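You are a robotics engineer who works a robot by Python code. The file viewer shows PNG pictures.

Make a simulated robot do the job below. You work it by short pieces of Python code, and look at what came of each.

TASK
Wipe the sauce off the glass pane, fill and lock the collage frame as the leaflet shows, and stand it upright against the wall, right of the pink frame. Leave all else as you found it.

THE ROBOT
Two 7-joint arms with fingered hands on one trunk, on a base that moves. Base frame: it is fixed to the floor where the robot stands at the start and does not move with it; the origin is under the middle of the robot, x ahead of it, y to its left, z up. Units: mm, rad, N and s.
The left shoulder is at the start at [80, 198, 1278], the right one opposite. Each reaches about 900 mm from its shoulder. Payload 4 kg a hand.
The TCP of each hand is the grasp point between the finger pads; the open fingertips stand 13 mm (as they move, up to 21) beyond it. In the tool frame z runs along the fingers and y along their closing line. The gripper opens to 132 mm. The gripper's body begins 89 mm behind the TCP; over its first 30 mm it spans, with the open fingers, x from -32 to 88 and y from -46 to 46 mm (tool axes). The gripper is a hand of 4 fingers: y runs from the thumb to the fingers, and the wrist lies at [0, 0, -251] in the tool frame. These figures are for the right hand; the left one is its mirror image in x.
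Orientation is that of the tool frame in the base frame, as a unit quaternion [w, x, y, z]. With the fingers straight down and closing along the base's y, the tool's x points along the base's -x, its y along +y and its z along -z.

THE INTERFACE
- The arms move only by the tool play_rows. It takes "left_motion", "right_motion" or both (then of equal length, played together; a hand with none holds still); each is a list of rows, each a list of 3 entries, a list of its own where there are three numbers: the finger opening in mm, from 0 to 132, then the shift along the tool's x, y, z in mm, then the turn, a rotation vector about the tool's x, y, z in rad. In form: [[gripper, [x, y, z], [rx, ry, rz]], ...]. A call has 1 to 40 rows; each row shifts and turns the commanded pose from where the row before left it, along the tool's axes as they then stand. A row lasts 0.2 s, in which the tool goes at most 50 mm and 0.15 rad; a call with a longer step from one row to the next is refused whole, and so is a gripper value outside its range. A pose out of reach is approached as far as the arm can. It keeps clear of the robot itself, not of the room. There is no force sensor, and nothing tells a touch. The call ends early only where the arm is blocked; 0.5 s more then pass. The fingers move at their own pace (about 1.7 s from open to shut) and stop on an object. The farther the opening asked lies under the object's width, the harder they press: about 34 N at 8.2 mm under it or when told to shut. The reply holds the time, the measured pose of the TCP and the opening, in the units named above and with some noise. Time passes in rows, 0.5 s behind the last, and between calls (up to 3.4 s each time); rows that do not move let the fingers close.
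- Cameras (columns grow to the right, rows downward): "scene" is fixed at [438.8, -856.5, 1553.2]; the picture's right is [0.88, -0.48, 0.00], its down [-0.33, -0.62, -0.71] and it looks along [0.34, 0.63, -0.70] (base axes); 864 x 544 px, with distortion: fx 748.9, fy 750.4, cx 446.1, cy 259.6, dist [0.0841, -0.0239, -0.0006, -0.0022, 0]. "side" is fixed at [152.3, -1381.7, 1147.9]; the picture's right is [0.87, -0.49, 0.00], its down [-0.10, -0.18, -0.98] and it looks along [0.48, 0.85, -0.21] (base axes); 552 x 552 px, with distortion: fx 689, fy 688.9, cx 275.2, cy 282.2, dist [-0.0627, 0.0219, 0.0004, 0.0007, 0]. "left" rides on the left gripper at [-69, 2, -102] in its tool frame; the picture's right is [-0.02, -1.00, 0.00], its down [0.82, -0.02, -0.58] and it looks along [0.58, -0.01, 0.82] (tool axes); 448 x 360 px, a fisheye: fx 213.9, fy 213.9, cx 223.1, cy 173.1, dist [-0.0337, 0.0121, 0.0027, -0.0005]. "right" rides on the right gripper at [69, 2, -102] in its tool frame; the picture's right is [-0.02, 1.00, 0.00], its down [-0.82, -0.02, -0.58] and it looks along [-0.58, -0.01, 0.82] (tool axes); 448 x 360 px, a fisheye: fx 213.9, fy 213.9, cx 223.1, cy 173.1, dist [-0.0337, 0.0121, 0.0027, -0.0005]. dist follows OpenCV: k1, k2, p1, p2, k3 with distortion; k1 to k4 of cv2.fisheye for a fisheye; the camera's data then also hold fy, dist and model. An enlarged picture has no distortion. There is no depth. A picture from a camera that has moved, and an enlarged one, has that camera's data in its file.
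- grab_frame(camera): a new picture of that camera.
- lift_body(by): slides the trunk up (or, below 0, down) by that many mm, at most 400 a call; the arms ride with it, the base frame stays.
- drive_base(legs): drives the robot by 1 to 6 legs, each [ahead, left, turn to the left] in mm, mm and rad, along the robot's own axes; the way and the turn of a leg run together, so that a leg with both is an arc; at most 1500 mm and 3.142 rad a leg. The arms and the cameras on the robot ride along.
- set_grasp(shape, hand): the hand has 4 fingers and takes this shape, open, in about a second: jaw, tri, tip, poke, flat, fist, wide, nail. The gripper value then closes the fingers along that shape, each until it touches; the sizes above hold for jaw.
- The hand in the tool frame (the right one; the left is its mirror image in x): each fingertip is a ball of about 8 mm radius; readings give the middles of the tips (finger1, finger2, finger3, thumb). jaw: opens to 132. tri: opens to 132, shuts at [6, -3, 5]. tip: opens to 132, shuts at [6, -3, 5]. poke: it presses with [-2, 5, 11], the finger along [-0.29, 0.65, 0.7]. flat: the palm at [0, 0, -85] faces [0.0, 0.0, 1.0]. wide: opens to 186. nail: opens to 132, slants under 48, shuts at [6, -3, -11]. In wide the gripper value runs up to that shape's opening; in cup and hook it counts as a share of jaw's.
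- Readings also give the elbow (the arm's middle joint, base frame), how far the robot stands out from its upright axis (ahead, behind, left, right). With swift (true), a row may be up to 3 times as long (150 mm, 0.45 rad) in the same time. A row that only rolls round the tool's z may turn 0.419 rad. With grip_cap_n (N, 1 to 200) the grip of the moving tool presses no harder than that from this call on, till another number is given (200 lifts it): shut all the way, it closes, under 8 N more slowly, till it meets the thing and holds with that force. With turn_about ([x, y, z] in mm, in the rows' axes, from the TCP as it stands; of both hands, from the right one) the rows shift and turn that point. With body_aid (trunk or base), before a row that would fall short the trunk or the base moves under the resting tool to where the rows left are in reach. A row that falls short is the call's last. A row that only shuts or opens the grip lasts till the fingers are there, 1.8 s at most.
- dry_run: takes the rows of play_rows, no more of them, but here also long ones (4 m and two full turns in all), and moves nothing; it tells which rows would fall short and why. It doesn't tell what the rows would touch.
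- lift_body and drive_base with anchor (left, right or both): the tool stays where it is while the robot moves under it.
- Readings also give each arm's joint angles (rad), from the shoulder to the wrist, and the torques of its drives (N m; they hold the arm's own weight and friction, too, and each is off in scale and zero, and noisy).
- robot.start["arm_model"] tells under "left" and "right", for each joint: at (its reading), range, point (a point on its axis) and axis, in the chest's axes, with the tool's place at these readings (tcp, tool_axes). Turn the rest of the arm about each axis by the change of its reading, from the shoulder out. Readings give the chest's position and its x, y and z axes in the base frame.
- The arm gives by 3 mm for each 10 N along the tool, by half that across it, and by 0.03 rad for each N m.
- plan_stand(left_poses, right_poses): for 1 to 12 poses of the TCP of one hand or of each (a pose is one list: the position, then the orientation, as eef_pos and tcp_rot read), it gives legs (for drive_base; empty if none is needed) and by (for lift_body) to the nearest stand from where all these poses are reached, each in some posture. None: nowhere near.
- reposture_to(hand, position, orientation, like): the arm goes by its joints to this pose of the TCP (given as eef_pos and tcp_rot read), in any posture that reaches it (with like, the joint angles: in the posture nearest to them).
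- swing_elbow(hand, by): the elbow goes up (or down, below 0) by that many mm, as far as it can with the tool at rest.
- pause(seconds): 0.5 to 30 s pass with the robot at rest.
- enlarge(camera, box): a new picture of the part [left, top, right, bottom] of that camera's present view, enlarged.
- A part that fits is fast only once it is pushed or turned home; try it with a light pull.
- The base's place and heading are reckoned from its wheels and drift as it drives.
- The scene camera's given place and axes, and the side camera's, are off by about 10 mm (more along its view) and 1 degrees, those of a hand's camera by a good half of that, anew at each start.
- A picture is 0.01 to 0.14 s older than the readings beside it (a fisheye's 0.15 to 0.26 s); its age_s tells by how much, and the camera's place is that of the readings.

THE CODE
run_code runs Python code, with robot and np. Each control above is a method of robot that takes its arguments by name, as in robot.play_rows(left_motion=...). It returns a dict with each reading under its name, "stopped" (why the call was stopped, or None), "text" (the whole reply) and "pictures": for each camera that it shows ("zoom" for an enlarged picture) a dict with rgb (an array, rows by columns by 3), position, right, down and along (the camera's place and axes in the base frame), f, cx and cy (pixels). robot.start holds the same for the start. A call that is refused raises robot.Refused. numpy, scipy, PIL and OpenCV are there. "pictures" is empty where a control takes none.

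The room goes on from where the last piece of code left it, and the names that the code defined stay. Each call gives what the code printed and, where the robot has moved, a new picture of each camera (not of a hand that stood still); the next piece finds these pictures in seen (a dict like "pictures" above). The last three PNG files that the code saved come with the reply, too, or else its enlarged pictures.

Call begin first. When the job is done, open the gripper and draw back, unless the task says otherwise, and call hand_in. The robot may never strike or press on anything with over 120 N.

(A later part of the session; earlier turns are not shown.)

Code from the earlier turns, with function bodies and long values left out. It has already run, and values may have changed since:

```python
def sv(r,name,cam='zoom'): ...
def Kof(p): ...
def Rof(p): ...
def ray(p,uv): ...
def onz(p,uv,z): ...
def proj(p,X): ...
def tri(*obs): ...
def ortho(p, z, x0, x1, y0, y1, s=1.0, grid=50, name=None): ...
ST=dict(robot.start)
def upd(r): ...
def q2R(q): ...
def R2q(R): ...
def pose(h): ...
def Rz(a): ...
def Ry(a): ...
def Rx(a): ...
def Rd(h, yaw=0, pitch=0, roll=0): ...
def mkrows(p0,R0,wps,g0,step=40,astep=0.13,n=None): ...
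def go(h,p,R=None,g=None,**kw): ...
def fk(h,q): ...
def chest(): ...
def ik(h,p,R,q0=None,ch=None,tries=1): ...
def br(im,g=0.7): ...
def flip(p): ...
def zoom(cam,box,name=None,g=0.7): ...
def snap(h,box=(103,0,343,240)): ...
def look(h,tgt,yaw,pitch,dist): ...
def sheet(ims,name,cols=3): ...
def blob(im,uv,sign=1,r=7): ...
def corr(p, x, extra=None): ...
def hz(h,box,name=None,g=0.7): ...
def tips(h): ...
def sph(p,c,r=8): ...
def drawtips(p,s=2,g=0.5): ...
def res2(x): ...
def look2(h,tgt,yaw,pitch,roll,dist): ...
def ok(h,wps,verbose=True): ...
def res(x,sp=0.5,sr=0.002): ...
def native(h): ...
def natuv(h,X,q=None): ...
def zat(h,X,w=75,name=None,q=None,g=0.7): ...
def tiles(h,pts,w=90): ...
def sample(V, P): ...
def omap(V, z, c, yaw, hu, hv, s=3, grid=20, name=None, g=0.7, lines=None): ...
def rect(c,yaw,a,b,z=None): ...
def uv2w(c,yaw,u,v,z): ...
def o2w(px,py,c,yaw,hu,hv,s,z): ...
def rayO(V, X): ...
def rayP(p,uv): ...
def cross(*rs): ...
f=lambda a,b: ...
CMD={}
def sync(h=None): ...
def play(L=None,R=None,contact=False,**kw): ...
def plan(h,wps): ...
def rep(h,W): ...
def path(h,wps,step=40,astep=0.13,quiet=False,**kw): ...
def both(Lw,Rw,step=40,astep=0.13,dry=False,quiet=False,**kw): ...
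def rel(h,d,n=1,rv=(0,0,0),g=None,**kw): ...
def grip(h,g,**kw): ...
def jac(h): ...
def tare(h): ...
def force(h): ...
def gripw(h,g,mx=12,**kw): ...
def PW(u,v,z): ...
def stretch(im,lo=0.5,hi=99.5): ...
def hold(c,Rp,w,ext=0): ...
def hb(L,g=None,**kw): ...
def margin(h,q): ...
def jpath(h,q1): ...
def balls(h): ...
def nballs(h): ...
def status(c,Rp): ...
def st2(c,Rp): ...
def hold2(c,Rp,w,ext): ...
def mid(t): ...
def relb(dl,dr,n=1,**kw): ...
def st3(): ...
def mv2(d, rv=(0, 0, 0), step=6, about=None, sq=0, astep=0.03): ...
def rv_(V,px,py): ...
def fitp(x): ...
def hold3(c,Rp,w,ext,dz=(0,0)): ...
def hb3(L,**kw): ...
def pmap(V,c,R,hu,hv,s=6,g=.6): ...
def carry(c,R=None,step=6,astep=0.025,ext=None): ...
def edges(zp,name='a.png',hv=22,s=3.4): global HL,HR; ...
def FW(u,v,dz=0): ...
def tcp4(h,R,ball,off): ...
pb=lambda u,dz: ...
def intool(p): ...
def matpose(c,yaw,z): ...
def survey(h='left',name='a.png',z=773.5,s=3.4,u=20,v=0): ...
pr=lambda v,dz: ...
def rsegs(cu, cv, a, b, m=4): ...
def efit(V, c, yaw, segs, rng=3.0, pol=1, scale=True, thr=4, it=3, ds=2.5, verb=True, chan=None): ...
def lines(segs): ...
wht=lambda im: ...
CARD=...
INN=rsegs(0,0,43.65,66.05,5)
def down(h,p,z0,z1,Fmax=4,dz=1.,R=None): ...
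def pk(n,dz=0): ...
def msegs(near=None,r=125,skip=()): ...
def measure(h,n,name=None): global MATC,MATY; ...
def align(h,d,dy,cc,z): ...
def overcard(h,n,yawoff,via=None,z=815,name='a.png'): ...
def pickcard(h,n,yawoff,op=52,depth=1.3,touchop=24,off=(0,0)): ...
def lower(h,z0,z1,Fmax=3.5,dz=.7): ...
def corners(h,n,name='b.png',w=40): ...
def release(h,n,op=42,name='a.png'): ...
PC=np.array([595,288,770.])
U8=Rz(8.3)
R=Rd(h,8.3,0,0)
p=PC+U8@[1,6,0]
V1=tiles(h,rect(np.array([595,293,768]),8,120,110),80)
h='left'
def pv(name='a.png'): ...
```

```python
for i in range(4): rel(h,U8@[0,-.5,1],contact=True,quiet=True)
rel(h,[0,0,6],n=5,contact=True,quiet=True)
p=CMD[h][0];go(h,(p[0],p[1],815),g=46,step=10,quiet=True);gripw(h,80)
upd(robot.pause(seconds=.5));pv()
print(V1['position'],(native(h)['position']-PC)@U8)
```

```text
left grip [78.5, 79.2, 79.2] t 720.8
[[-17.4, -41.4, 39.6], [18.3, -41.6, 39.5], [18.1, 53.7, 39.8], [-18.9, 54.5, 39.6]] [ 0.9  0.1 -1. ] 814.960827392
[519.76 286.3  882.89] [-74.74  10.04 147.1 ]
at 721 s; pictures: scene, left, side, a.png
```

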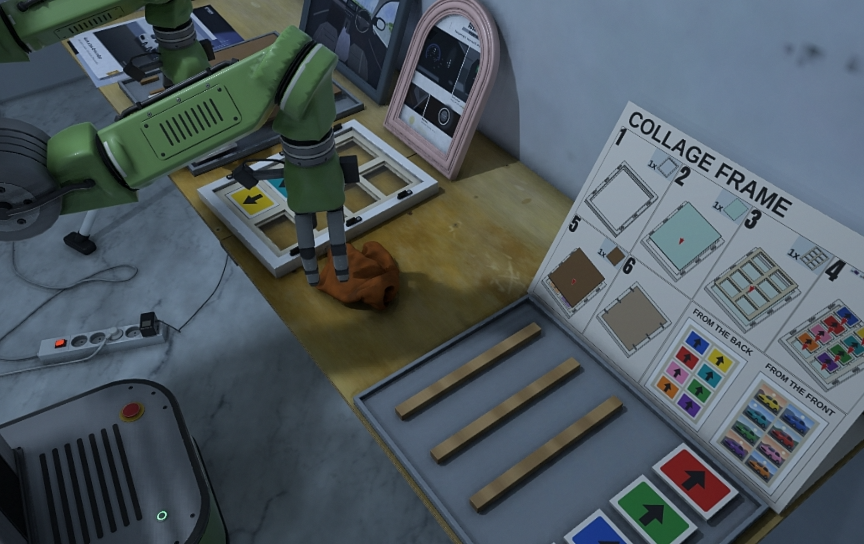

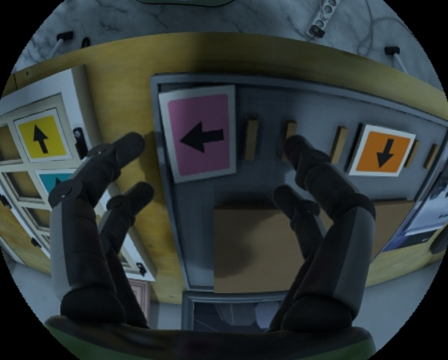

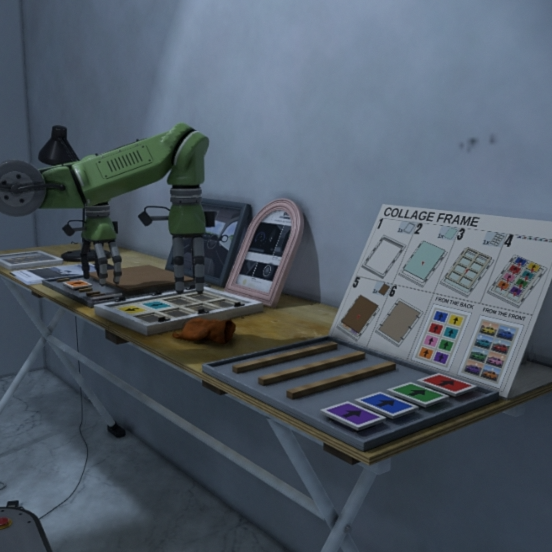

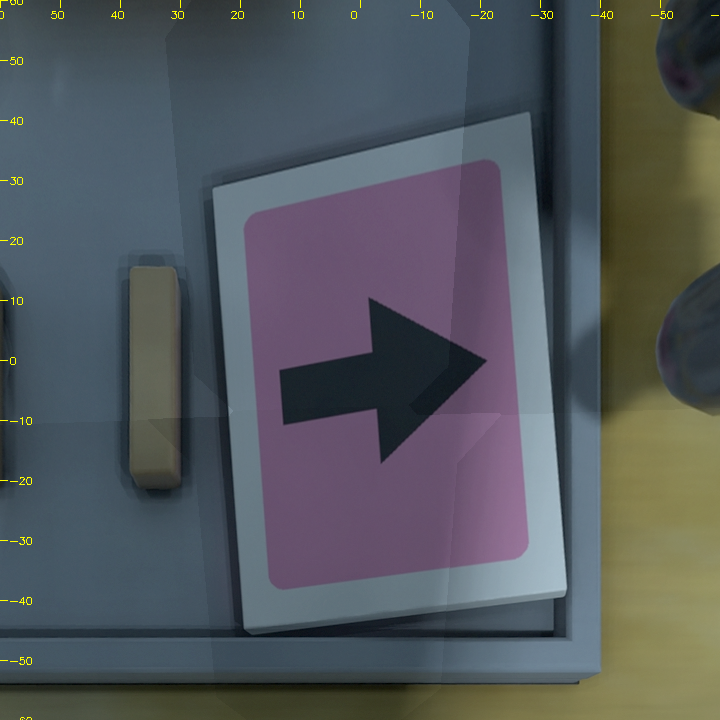

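```python
h='left'
gripw(h,30)
yw=12.4;R=Rd(h,yw,0,6);Uc=Rz(yw)
def tcpR(v,z,u=0,R=R):
    # TCP so that the middle of the right pair of balls is at (u,v,z)
    b=PC+U8@[u,v,0];b[2]=z
    off=np.array([0,0,5.])+np.array([0,23.,0])*(1 if (R[:,1]@U8[:,1])<0 else -1)
    return b-R@off
go(h,tcpR(-34,797),R,step=10,quiet=True)
for z in (792,790,788): go(h,tcpR(-34,z),R,quiet=True)
print(np.round((tips(h)-PC)@U8,1).tolist());tare(h)
for v,z in [(-34,785),(-34,783),(-34,781),(-34.5,779.5),(-35.5,778),(-36.8,776.8),(-37.6,776.2)]:
    go(h,tcpR(v,z),R,contact=True,quiet=True);F=force(h)@U8;print(np.round(F,1),end=' ')
    if F[2]>4: break
upd(robot.pause(seconds=.5));pv()
```

```text
left grip [28.7, 30.0, 29.9] t 723.7
[[-17.6, -35.8, 18.0], [18.3, -33.4, 18.1], [14.6, 12.6, 21.4], [-22.0, 10.0, 22.7]]
[ 1.3  0.4 -1.2] [ 0.3 -0.  -0.7] [ 0.4  0.3 -0.5] [0.1 0.2 0.3] [ 0.8  0.5 -0.3] [-0.   0.1  0.3] [ 0.8  0.3 -1. ] [[-16.8, -39.6, 7.2], [19.2, -37.1, 7.0], [15.4, 8.8, 10.7], [-21.2, 6.1, 12.2]] [ 1.4  0.2 -1.3] 783.5767641319975
at 730 s; pictures: scene, left, side, a.png
```

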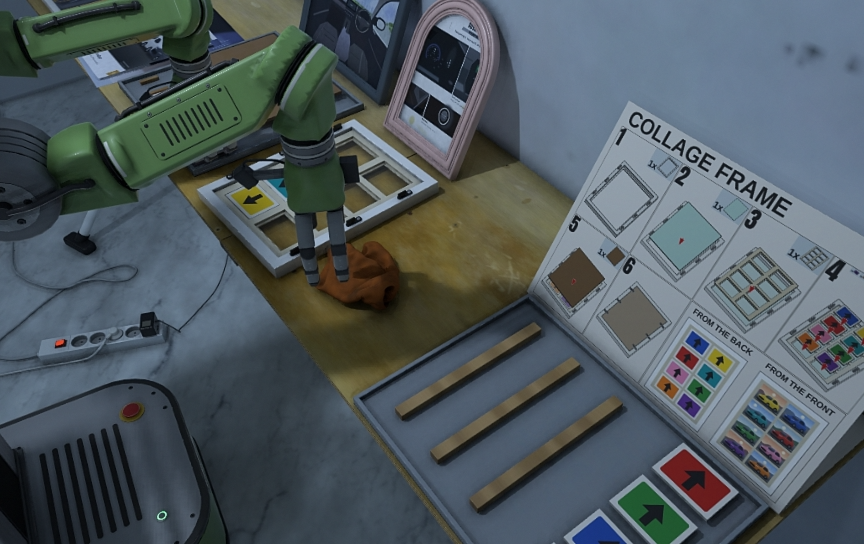

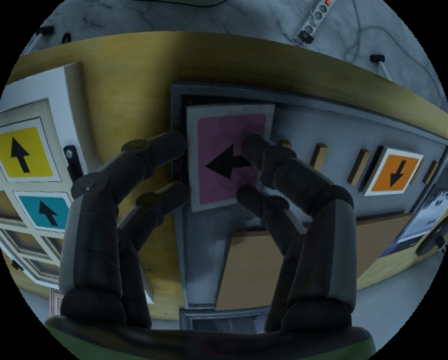

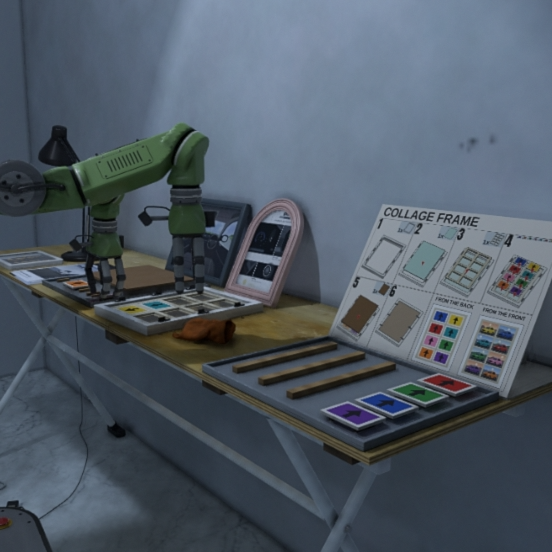

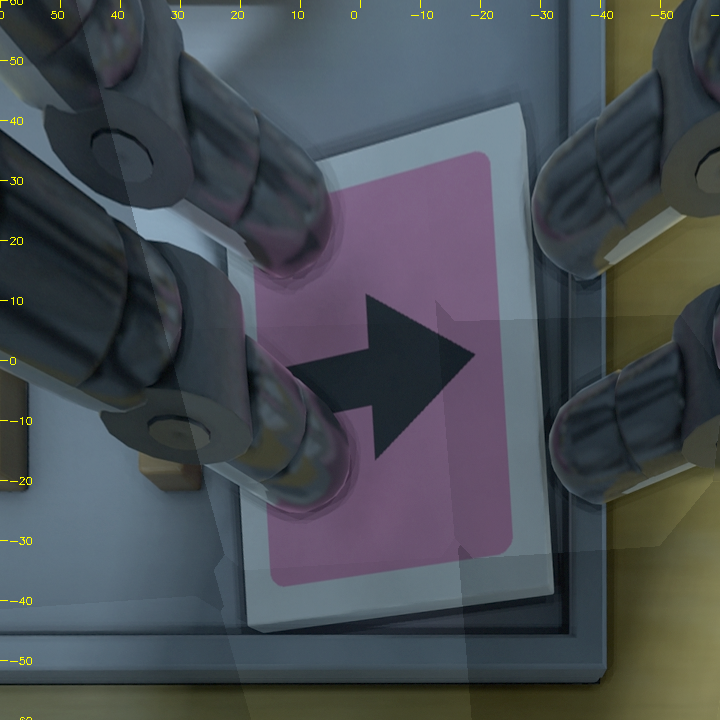

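```python
h='left'
go(h,tcpR(-37.6,786),R,step=4,contact=True,quiet=True)
go(h,tcpR(-30,786),R,step=4,contact=True,quiet=True);tare(h)
for v,z in [(-30,783),(-30,781),(-30.3,779.5),(-31,778.3),(-32.5,777.5)]:
    go(h,tcpR(v,z),R,contact=True,quiet=True);F=force(h)@U8;print(np.round(F,1),end=' ')
    if F[2]>4: break
upd(robot.pause(seconds=.5));pv()
```

```text
[-0.8  0.3  1. ] [-1.2 -0.1  1.6] [-1.4 -0.1  1.7] [-1.1  0.1  1.6] [-1.   0.   1.7] [[-17.8, -34.7, 8.8], [18.1, -32.2, 8.6], [14.4, 13.7, 12.3], [-22.2, 11.0, 13.8]] [-0.6  0.1  0.8] 784.8767641319974
at 736 s; pictures: scene, left, side, a.png
```

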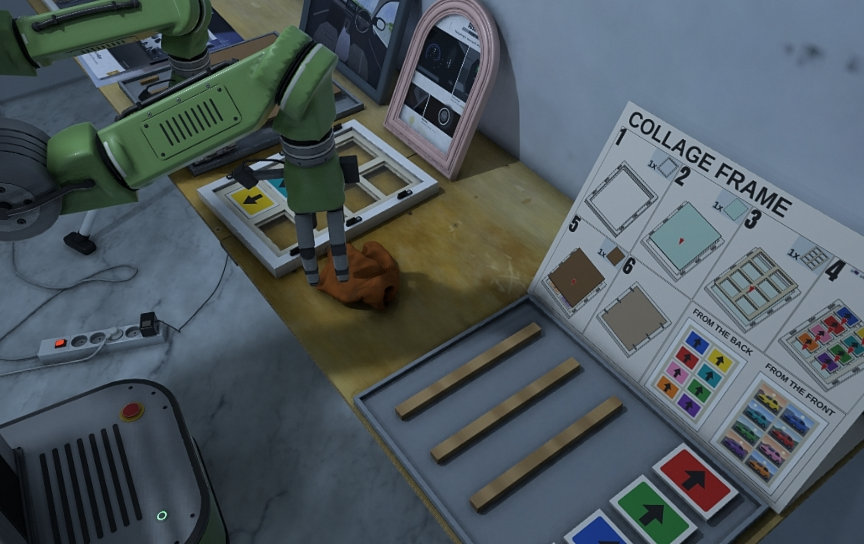

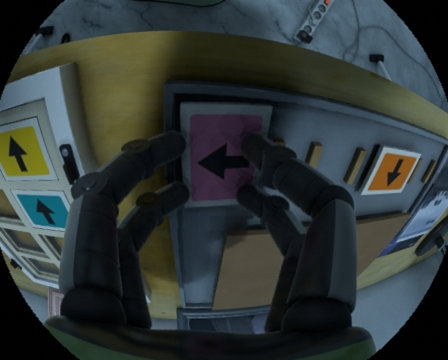

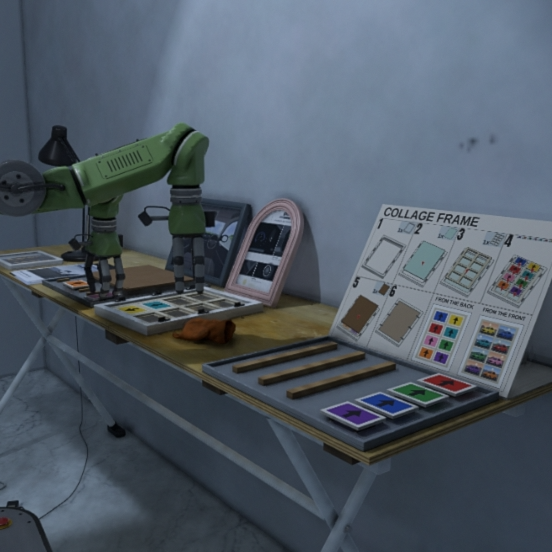

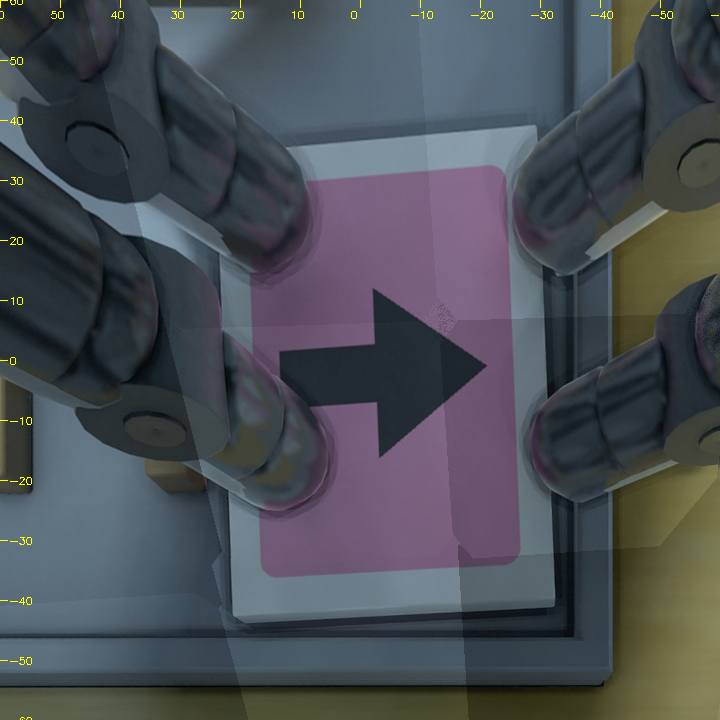

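```python
h='left'
for v,z in [(-32.8,776.6),(-33,775.8),(-32,775.6),(-31,775.5),(-30,775.5),(-29,775.5),(-28,775.5)]:
    go(h,tcpR(v,z),R,contact=True,quiet=True);F=force(h)@U8;print(np.round(F,1),end=' ')
    if F[2]>6: break
upd(robot.pause(seconds=.5));pv()
```

```text
[-1.1  0.1  1.6] [-0.5  0.1  1.5] [-1.1 -0.3  2.4] [-0.9 -1.1  2.8] [-1.  -0.1  2.1] [-1.8 -0.3  2.6] [-0.7 -0.5  2.7] [[-17.8, -29.3, 6.5], [17.6, -25.9, 6.9], [14.3, 19.1, 10.0], [-22.3, 16.5, 11.5]] [-0.3 -0.6  3. ] 782.8767641319974
at 740 s; pictures: scene, left, side, a.png
```

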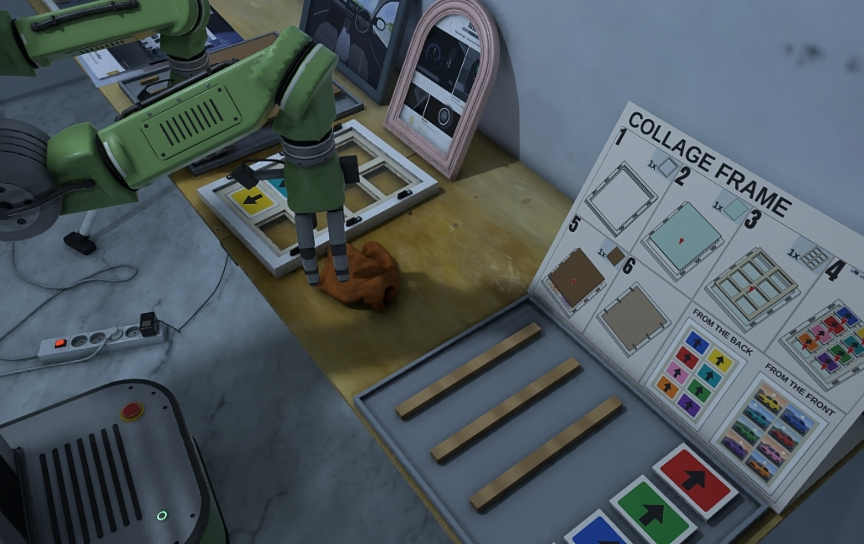

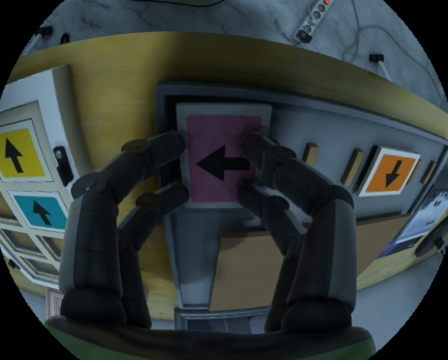

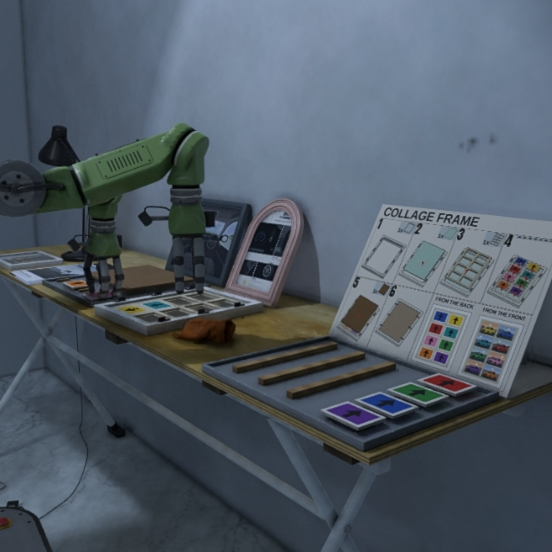

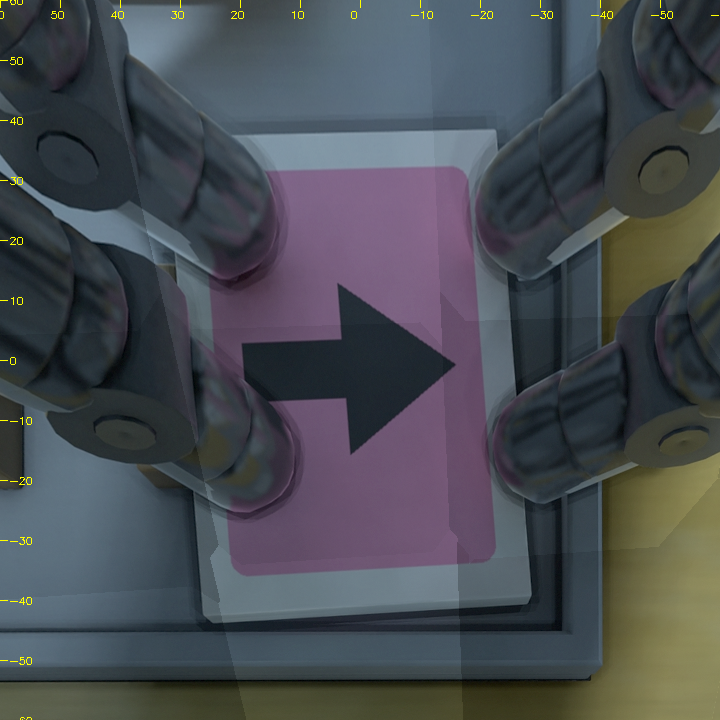

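```python
h='left'
for i,v in enumerate(np.arange(-27,-20.9,1)):
    Ri=Rd(h,12.4-(i+1)*.55,0,6)
    go(h,tcpR(v,775.5,R=Ri),Ri,contact=True,quiet=True);F=force(h)@U8;print(np.round(F,1),end=' ')
    if F[2]>7 or abs(F[1])>5: break
rel(h,U8@[0,-1,3],n=3,contact=True,quiet=True)
rel(h,[0,0,10],n=3,contact=True,quiet=True)
p=PC+U8@[0,8,0]
go(h,(p[0],p[1],815),Rd(h,8.3),g=30,step=10,quiet=True);gripw(h,70)
upd(robot.pause(seconds=.5))
V=tiles(h,rect(p,8,110,100),80)
c1,y1=efit(V,[p[0],p[1],770.8],-81.7,INN,chan=wht,rng=5,it=4)
omap(V,770.7,(595,288),8,60,60,6,10,'a.png');None
```

```text
[-1.4 -0.9  3.9] [-0.4 -0.7  2.6] [-1.1 -1.   4.1] [-0.6 -1.   3. ] [-1.2 -0.9  3.6] [-1.3 -0.8  3.4] [-1.2 -0.2  2. ] left grip [68.9, 69.0] t 747.4
fit c [593.47 296.12 770.96] yaw -81.06 inl 70/70 per side [22, 22, 13, 13]
at 748 s; pictures: scene, left, side, a.png
```

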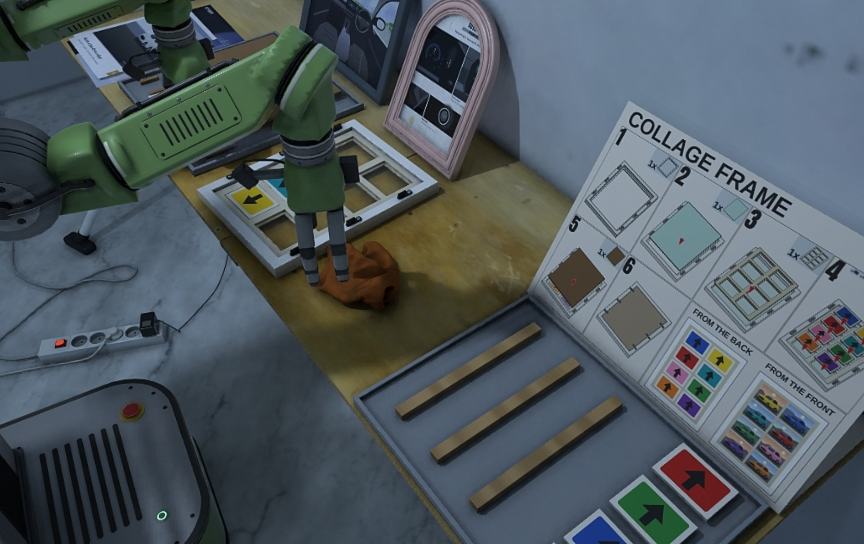

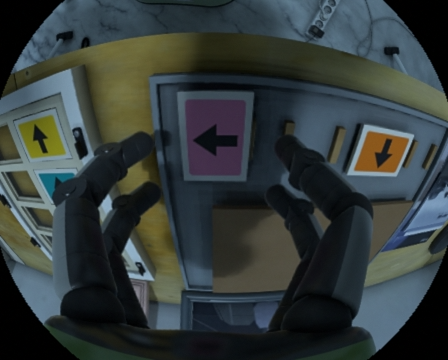

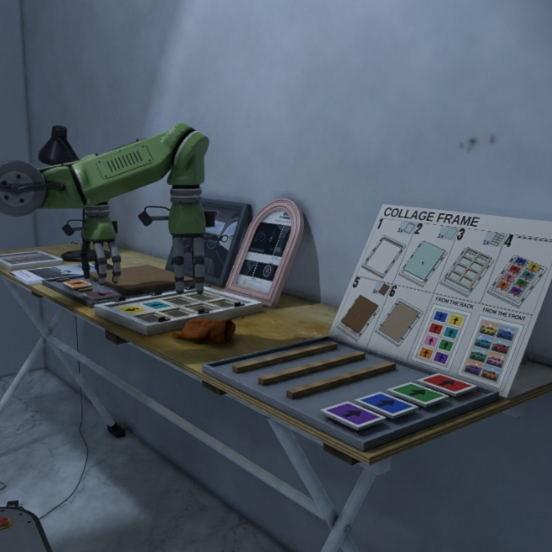

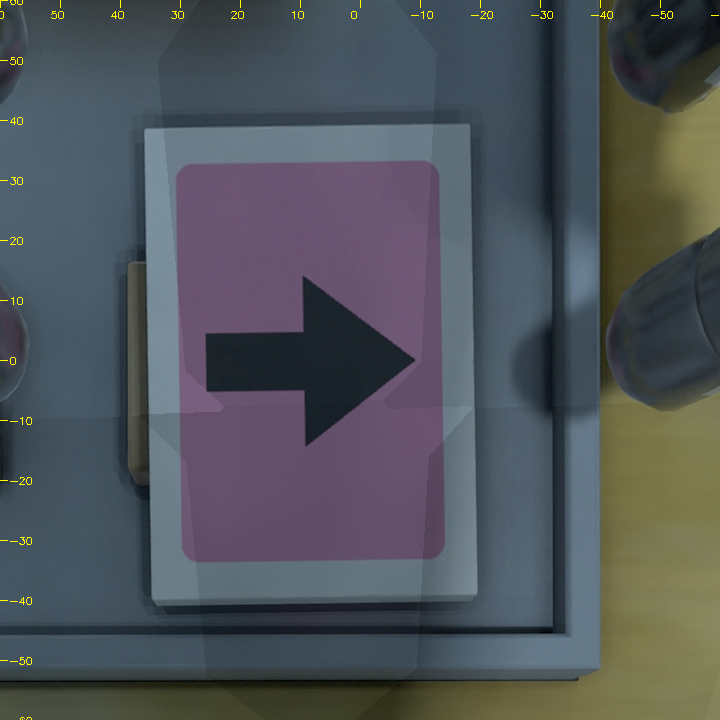

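```python
CARD['pink']=(c1,y1)
zc=pickcard('left','pink',90,depth=2.0)
print(np.round((tips('left')-CMD['left'][0])@U8,1))
zat('left',CMD['left'][0]-[0,0,11],130,'a.png');None
```

```text
left grip [24.8, 23.7, 23.8] t 750.1
left down [(786.0, 0.4), (785.0, 0.3), (784.0, -0.0), (783.0, 0.9), (782.0, 4.1)] contact at 783.3
left grip [51.4, 51.7, 51.7] t 757.2
F [-0.76 -0.35  0.71]
left grip [34.9, 35.5, 35.0, 20.8, 3.0, 0.0, 0.0] t 762.5
F [0.45 0.75 3.17]
opening 0.0
[[-17.9  -4.2  -4.7]
 [ 18.4  -2.9  -4.7]
 [ 18.3   7.8  -4.6]
 [-19.4   6.7  -4.7]]
at 765 s; pictures: scene, left, side, a.png
```

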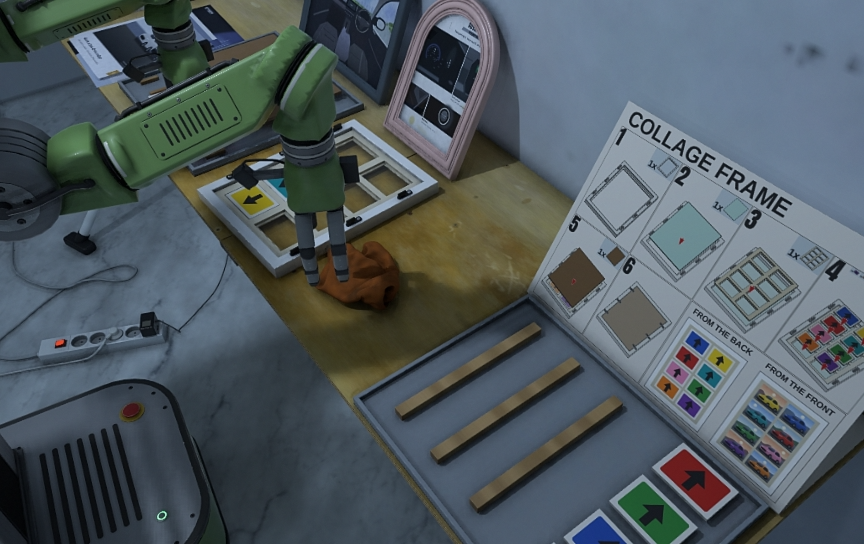

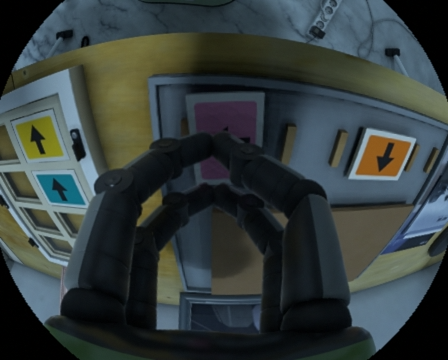

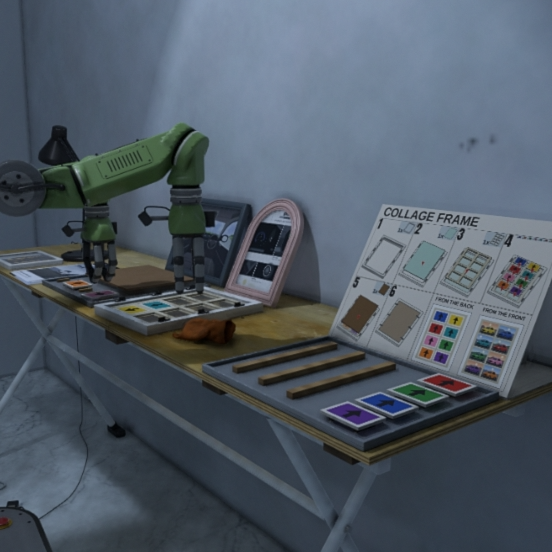

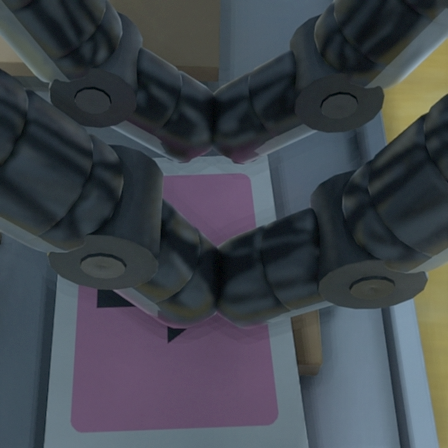

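```python
h='left'
gripw(h,75,contact=True);upd(robot.pause(seconds=.5))
V=tiles(h,rect(PC+U8@[0,15,0],8,110,110),80)
c1,y1=efit(V,PC+U8@[0,16,.8],-81.7,INN,chan=wht,rng=6,it=4)
omap(V,770.7,(595,288),8,60,60,6,10,'a.png');print((V['position']-PC)@U8)
```

```text
left grip [74.7, 74.8] t 766.1
fit c [591.68 305.69 771.68] yaw -77.28 inl 70/70 per side [22, 22, 13, 13]
[-75.53  11.29 146.3 ]
at 767 s; pictures: scene, left, side, a.png
```

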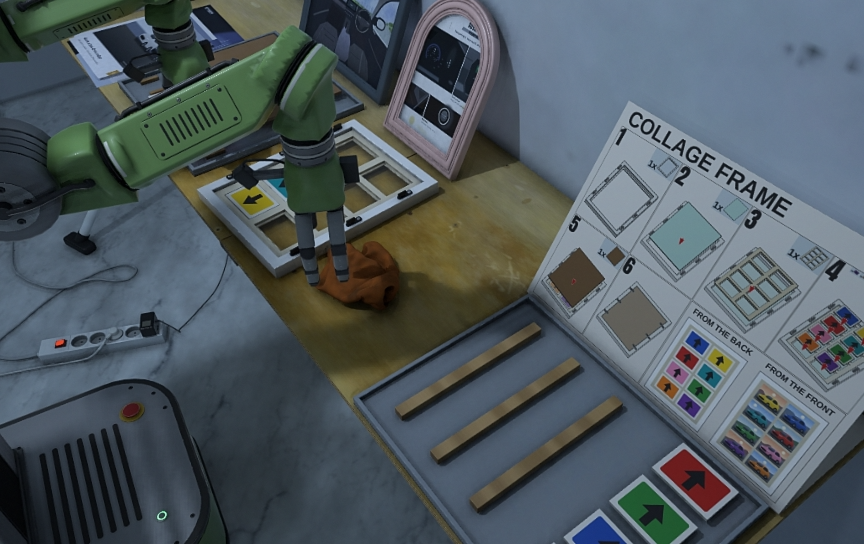

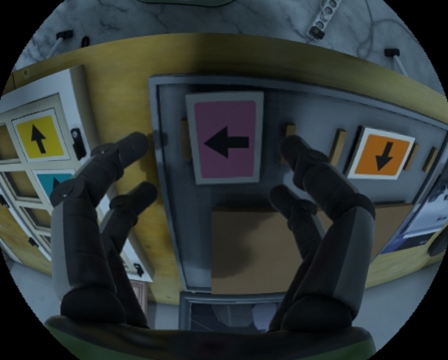

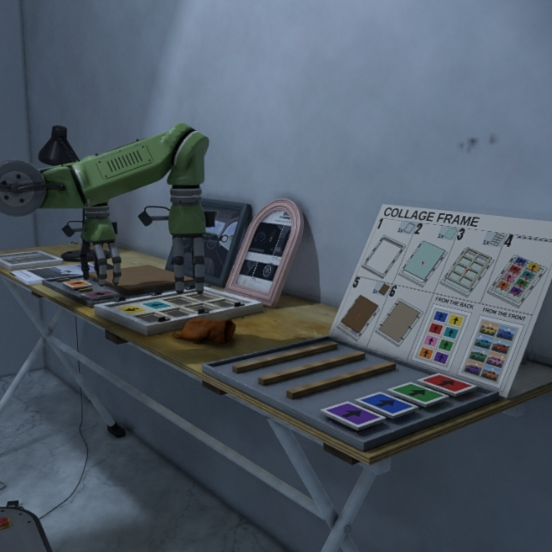

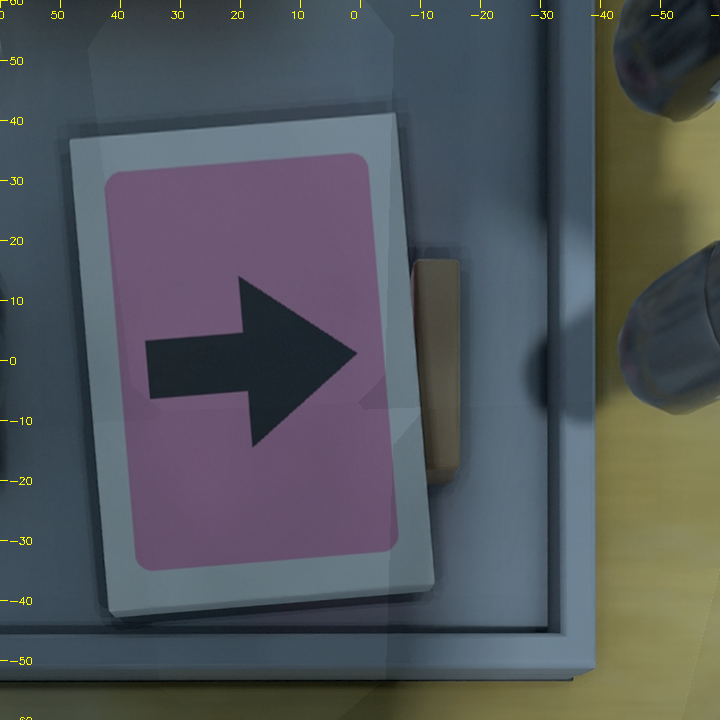

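```python
h='left'
gripw(h,30,grip_cap_n=8)
R=Rd(h,12.7,0,-6)
def tcpL(v,z,u=0,R=R):
    b=PC+U8@[u,v,0];b[2]=z
    off=np.array([0,0,5.])+np.array([0,23.,0])*(1 if (R[:,1]@U8[:,1])>0 else -1)
    return b-R@off
go(h,tcpL(46.5,797),R,step=10,quiet=True)
for z in (792,788,785): go(h,tcpL(46.5,z),R,quiet=True)
print(np.round((tips(h)-PC)@U8,1).tolist());tare(h)
for v,z in [(47,782),(47.5,780),(48,778.5),(48.5,777.3),(48.5,776.5)]:
    go(h,tcpL(v,z),R,contact=True,quiet=True);F=force(h)@U8;print(np.round(F,1),end=' ')
    if F[2]>4: break
upd(robot.pause(seconds=.5));pv()
```

```text
left grip [28.6, 28.4] t 768.5
[[-13.7, -2.3, 18.7], [21.6, 1.6, 18.7], [18.6, 47.0, 13.9], [-17.9, 44.3, 13.9]]
[-0.3 -0.1 -0.3] [-0.4 -0.   0.7] [-0.4  0.2  0.6] [-0.   0.3  1.2] [-0.5 -0.   1.1] [[-15.3, -0.9, 11.7], [20.0, 2.9, 11.6], [17.0, 48.4, 6.9], [-19.5, 45.7, 7.0]] [0.1 0.2 1. ] 783.8767641319974
at 774 s; pictures: scene, left, side, a.png
```

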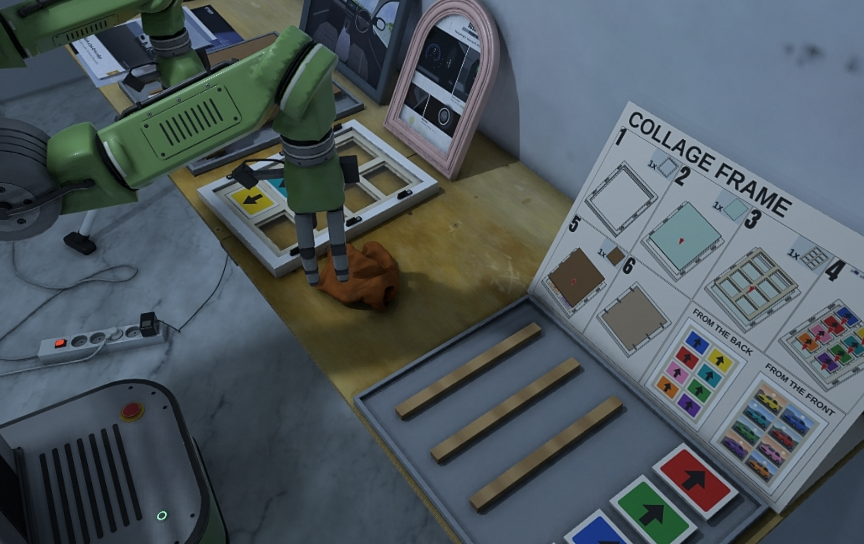

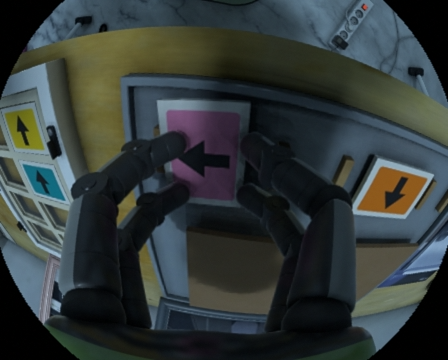

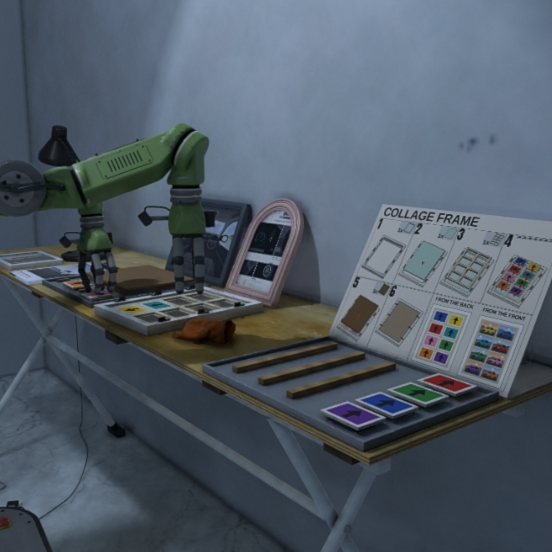

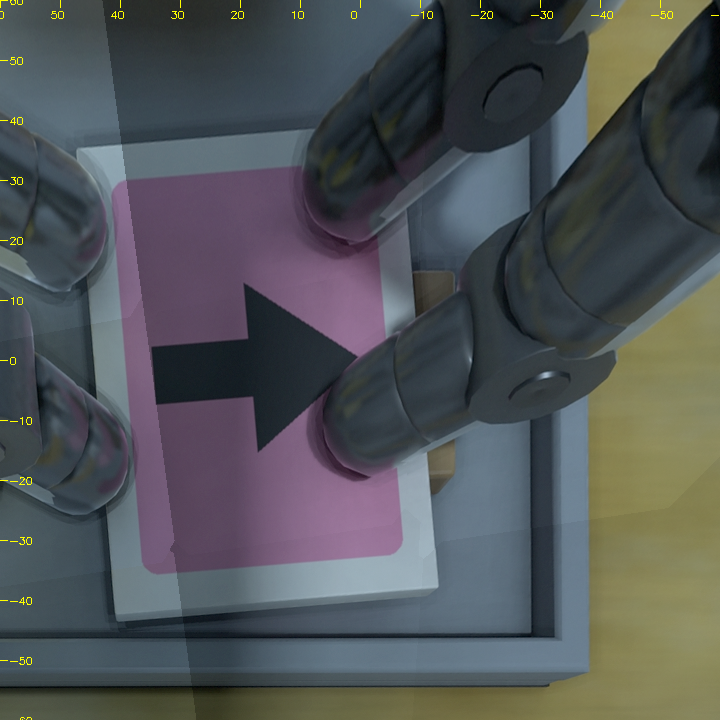

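```python
h='left'
go(h,tcpL(48.5,775.8),R,contact=True,quiet=True)
for i,v in enumerate(np.arange(47.5,41,-1)):
    Ri=Rd(h,12.7-(i+1)*.5,0,-6)
    go(h,tcpL(v,775.7,R=Ri),Ri,contact=True,quiet=True);F=force(h)@U8;print(np.round(F,1),end=' ')
    if F[2]>7 or abs(F[1])>5: break
rel(h,U8@[0,1,3],n=3,contact=True,quiet=True)
rel(h,[0,0,10],n=3,contact=True,quiet=True)
p=PC+U8@[0,11,0]
go(h,(p[0],p[1],815),Rd(h,8.3),g=30,step=10,quiet=True);gripw(h,70)
upd(robot.pause(seconds=.5))
V=tiles(h,rect(p,8,110,100),80)
c1,y1=efit(V,[p[0],p[1],770.8],-81.7,INN,chan=wht,rng=5,it=4)
omap(V,770.7,(595,288),8,60,60,6,10,'a.png');None
```

```text
[0.8 0.5 0.3] [0.3 0.4 0.4] [0.7 0.5 0.2] [0.9 0.9 1.7] [ 0.1 -0.1  1. ] [0.4 0.5 1.1] [0.2 0.3 0.5] left grip [70.3, 70.3] t 783.0
fit c [592.81 296.57 769.64] yaw -80.69 inl 70/70 per side [22, 22, 13, 13]
at 784 s; pictures: scene, left, side, a.png
```

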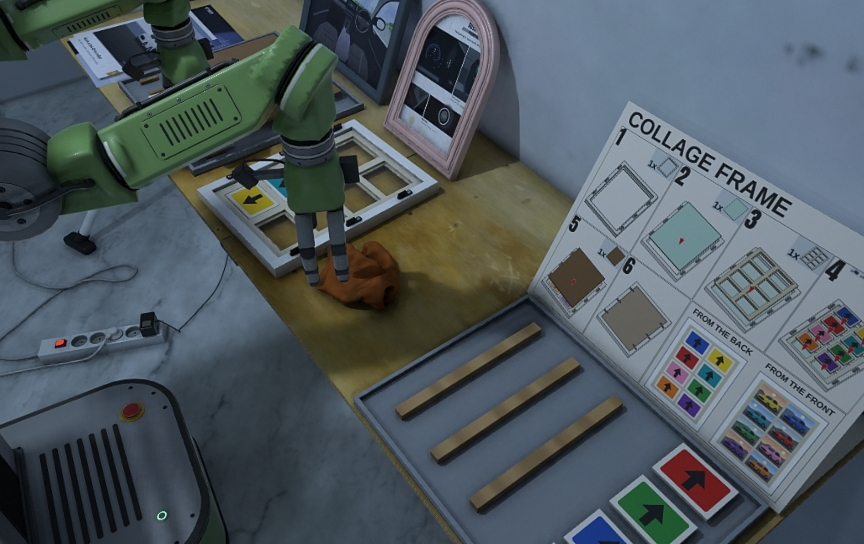

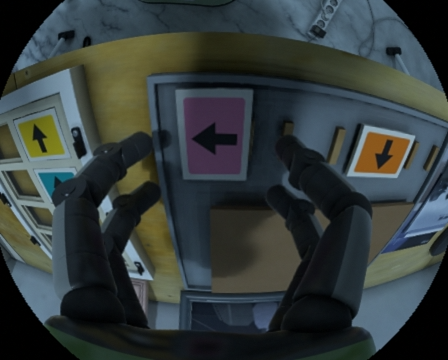

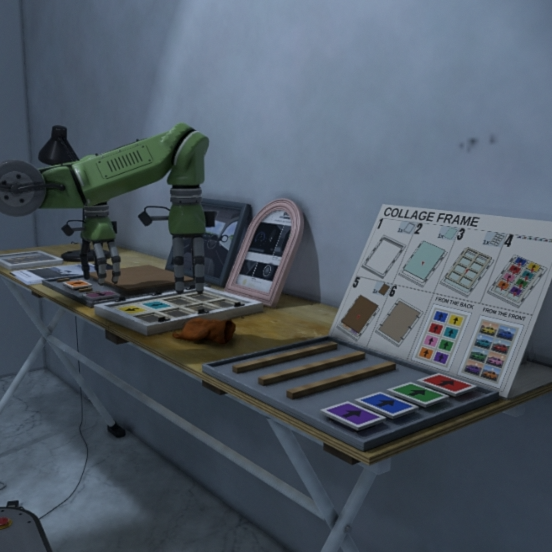

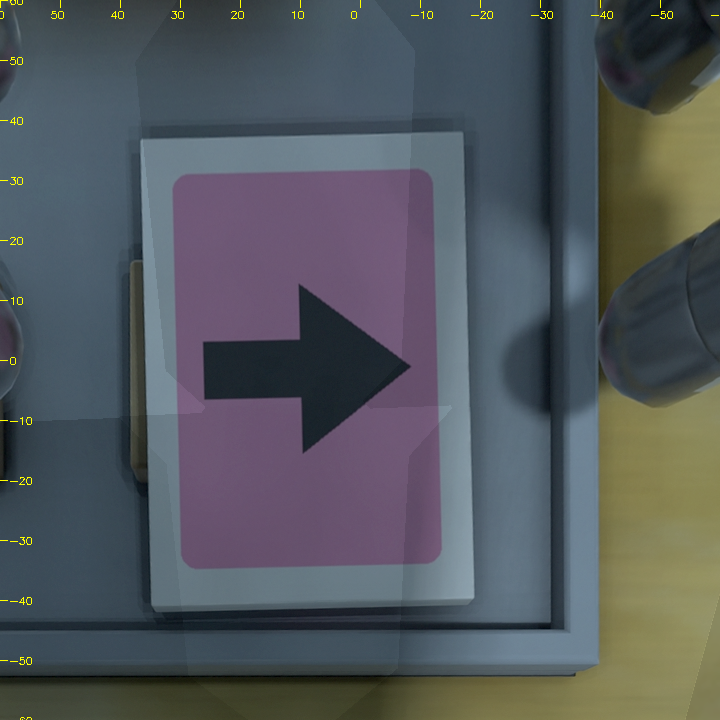

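```python
CARD['pink']=(c1,y1)
def pickcard(h,n,yawoff,op=48,depth=2.2,touchop=24,off=(0,0),cap=4,exp=35):
    c,y=CARD[n];p=c+Rz(y)@[off[0],off[1],0]
    go(h,(p[0],p[1],800),Rd(h,y+yawoff),touchop,step=8,quiet=True);gripw(h,touchop,grip_cap_n=8)
    for i in range(3): go(h,(p[0],p[1],793-2*i),quiet=True)
    zc=down(h,p,787,779,Fmax=3,dz=1.)
    go(h,(p[0],p[1],zc+4),step=5,contact=True,quiet=True);gripw(h,op,contact=True)
    tare(h)
    go(h,(p[0],p[1],zc-depth),step=2,contact=True,quiet=True);print('F',force(h))
    gripw(h,0,mx=4,grip_cap_n=cap,contact=True);print('F',force(h))
    T=(tips(h)-pose(h)[0])@pose(h)[1];print(np.round(T,1).tolist())
    if abs(ST[h+'_opening']-exp)>3.2: print('NOT HELD');return zc
    go(h,(p[0],p[1],zc+6),step=2.5,contact=True,quiet=True)
    go(h,(p[0],p[1],zc+25),step=8,contact=True,quiet=True)
    print('opening',ST[h+'_opening']);return zc
zc=pickcard('left','pink',90)
zat('left',CMD['left'][0]-[0,0,11],130,'a.png');None
```

```text
left grip [24.6, 24.2, 24.4] t 785.8
left down [(786.0, -0.6), (785.0, -1.7), (784.0, 0.2), (783.0, 0.1), (782.0, 0.2), (781.0, 3.6)] contact at 782.1
left grip [47.9, 48.1] t 793.9
F [-0.7  -0.46  0.19]
left grip [40.6, 39.2, 39.2] t 796.5
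F [-0.09 -0.54  2.15]
[[-18.1, 26.8, 4.4], [17.7, 26.7, 4.8], [17.8, -27.7, 4.7], [-17.9, -26.3, 5.2]]
NOT HELD
at 797 s; pictures: scene, left, side, a.png
```

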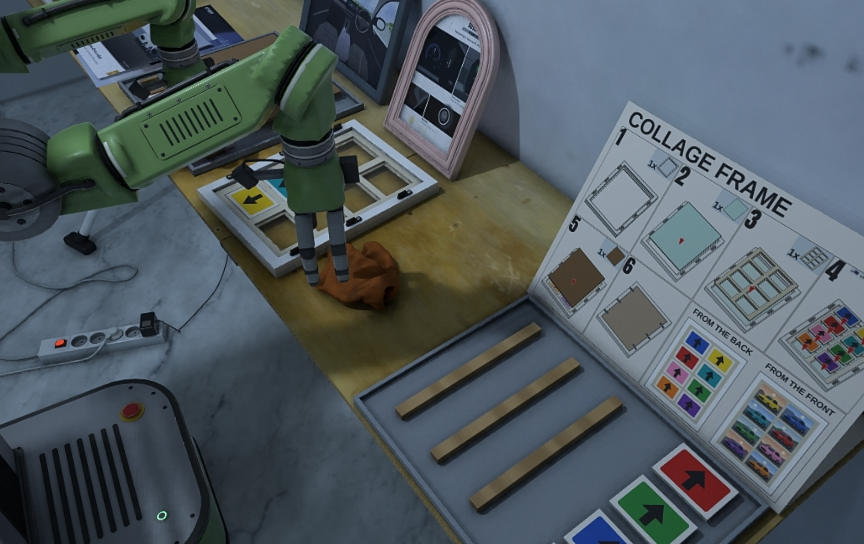

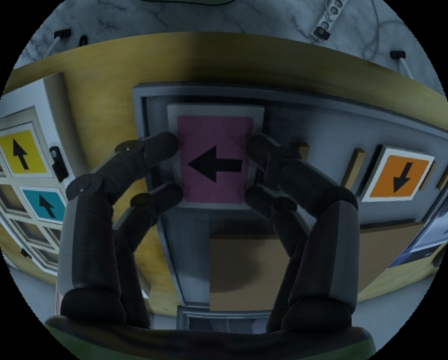

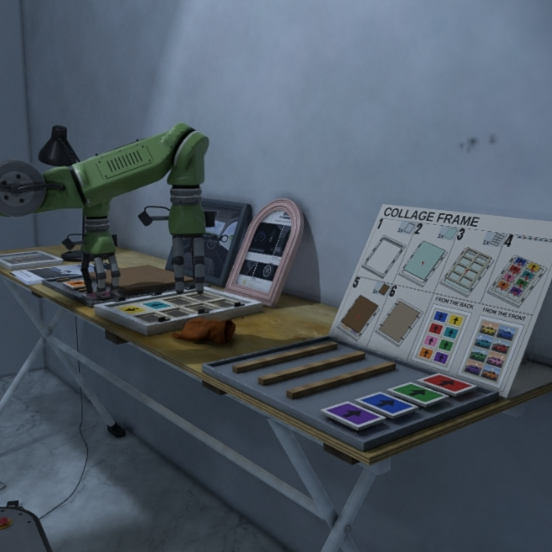

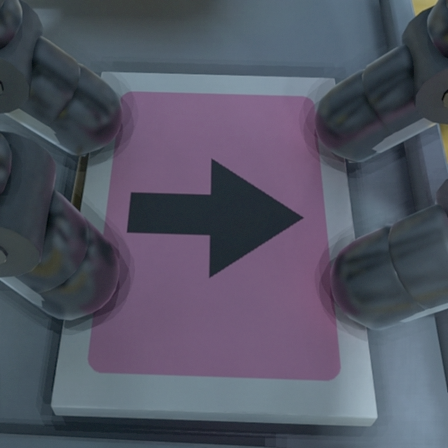

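```python
h='left'
gripw(h,0,mx=3,grip_cap_n=5,contact=True)
rel(h,[0,0,.7],contact=True,quiet=True);gripw(h,0,mx=3,contact=True);print(force(h))
rel(h,[0,0,6],n=3,contact=True,quiet=True)
print(ST['left_opening'])
T=(tips(h)-pose(h)[0])@pose(h)[1];print(np.round(T,1).tolist())
V=tiles(h,rect(CARD['pink'][0],8,110,100),80)
cc,cy=efit(V,CMD[h][0]-[0,0,11],-81,INN,chan=wht,rng=3,it=4);print(pose(h)[0]-cc)
zat('left',CMD['left'][0]-[0,0,11],130,'a.png');None
```

```text
left grip [39.4, 39.2] t 797.3
left grip [39.3, 39.4] t 798.3
[ 0.02 -0.65  0.96]
39.4
[[-18.1, 26.8, 4.4], [17.7, 26.7, 4.8], [17.8, -27.7, 4.7], [-18.0, -25.5, 3.1]]
fit c [591.73 298.57 775.62] yaw -80.96 inl 56/70 per side [18, 12, 13, 13]
[-0.13 -0.67 12.18]
at 799 s; pictures: scene, left, side, a.png
```

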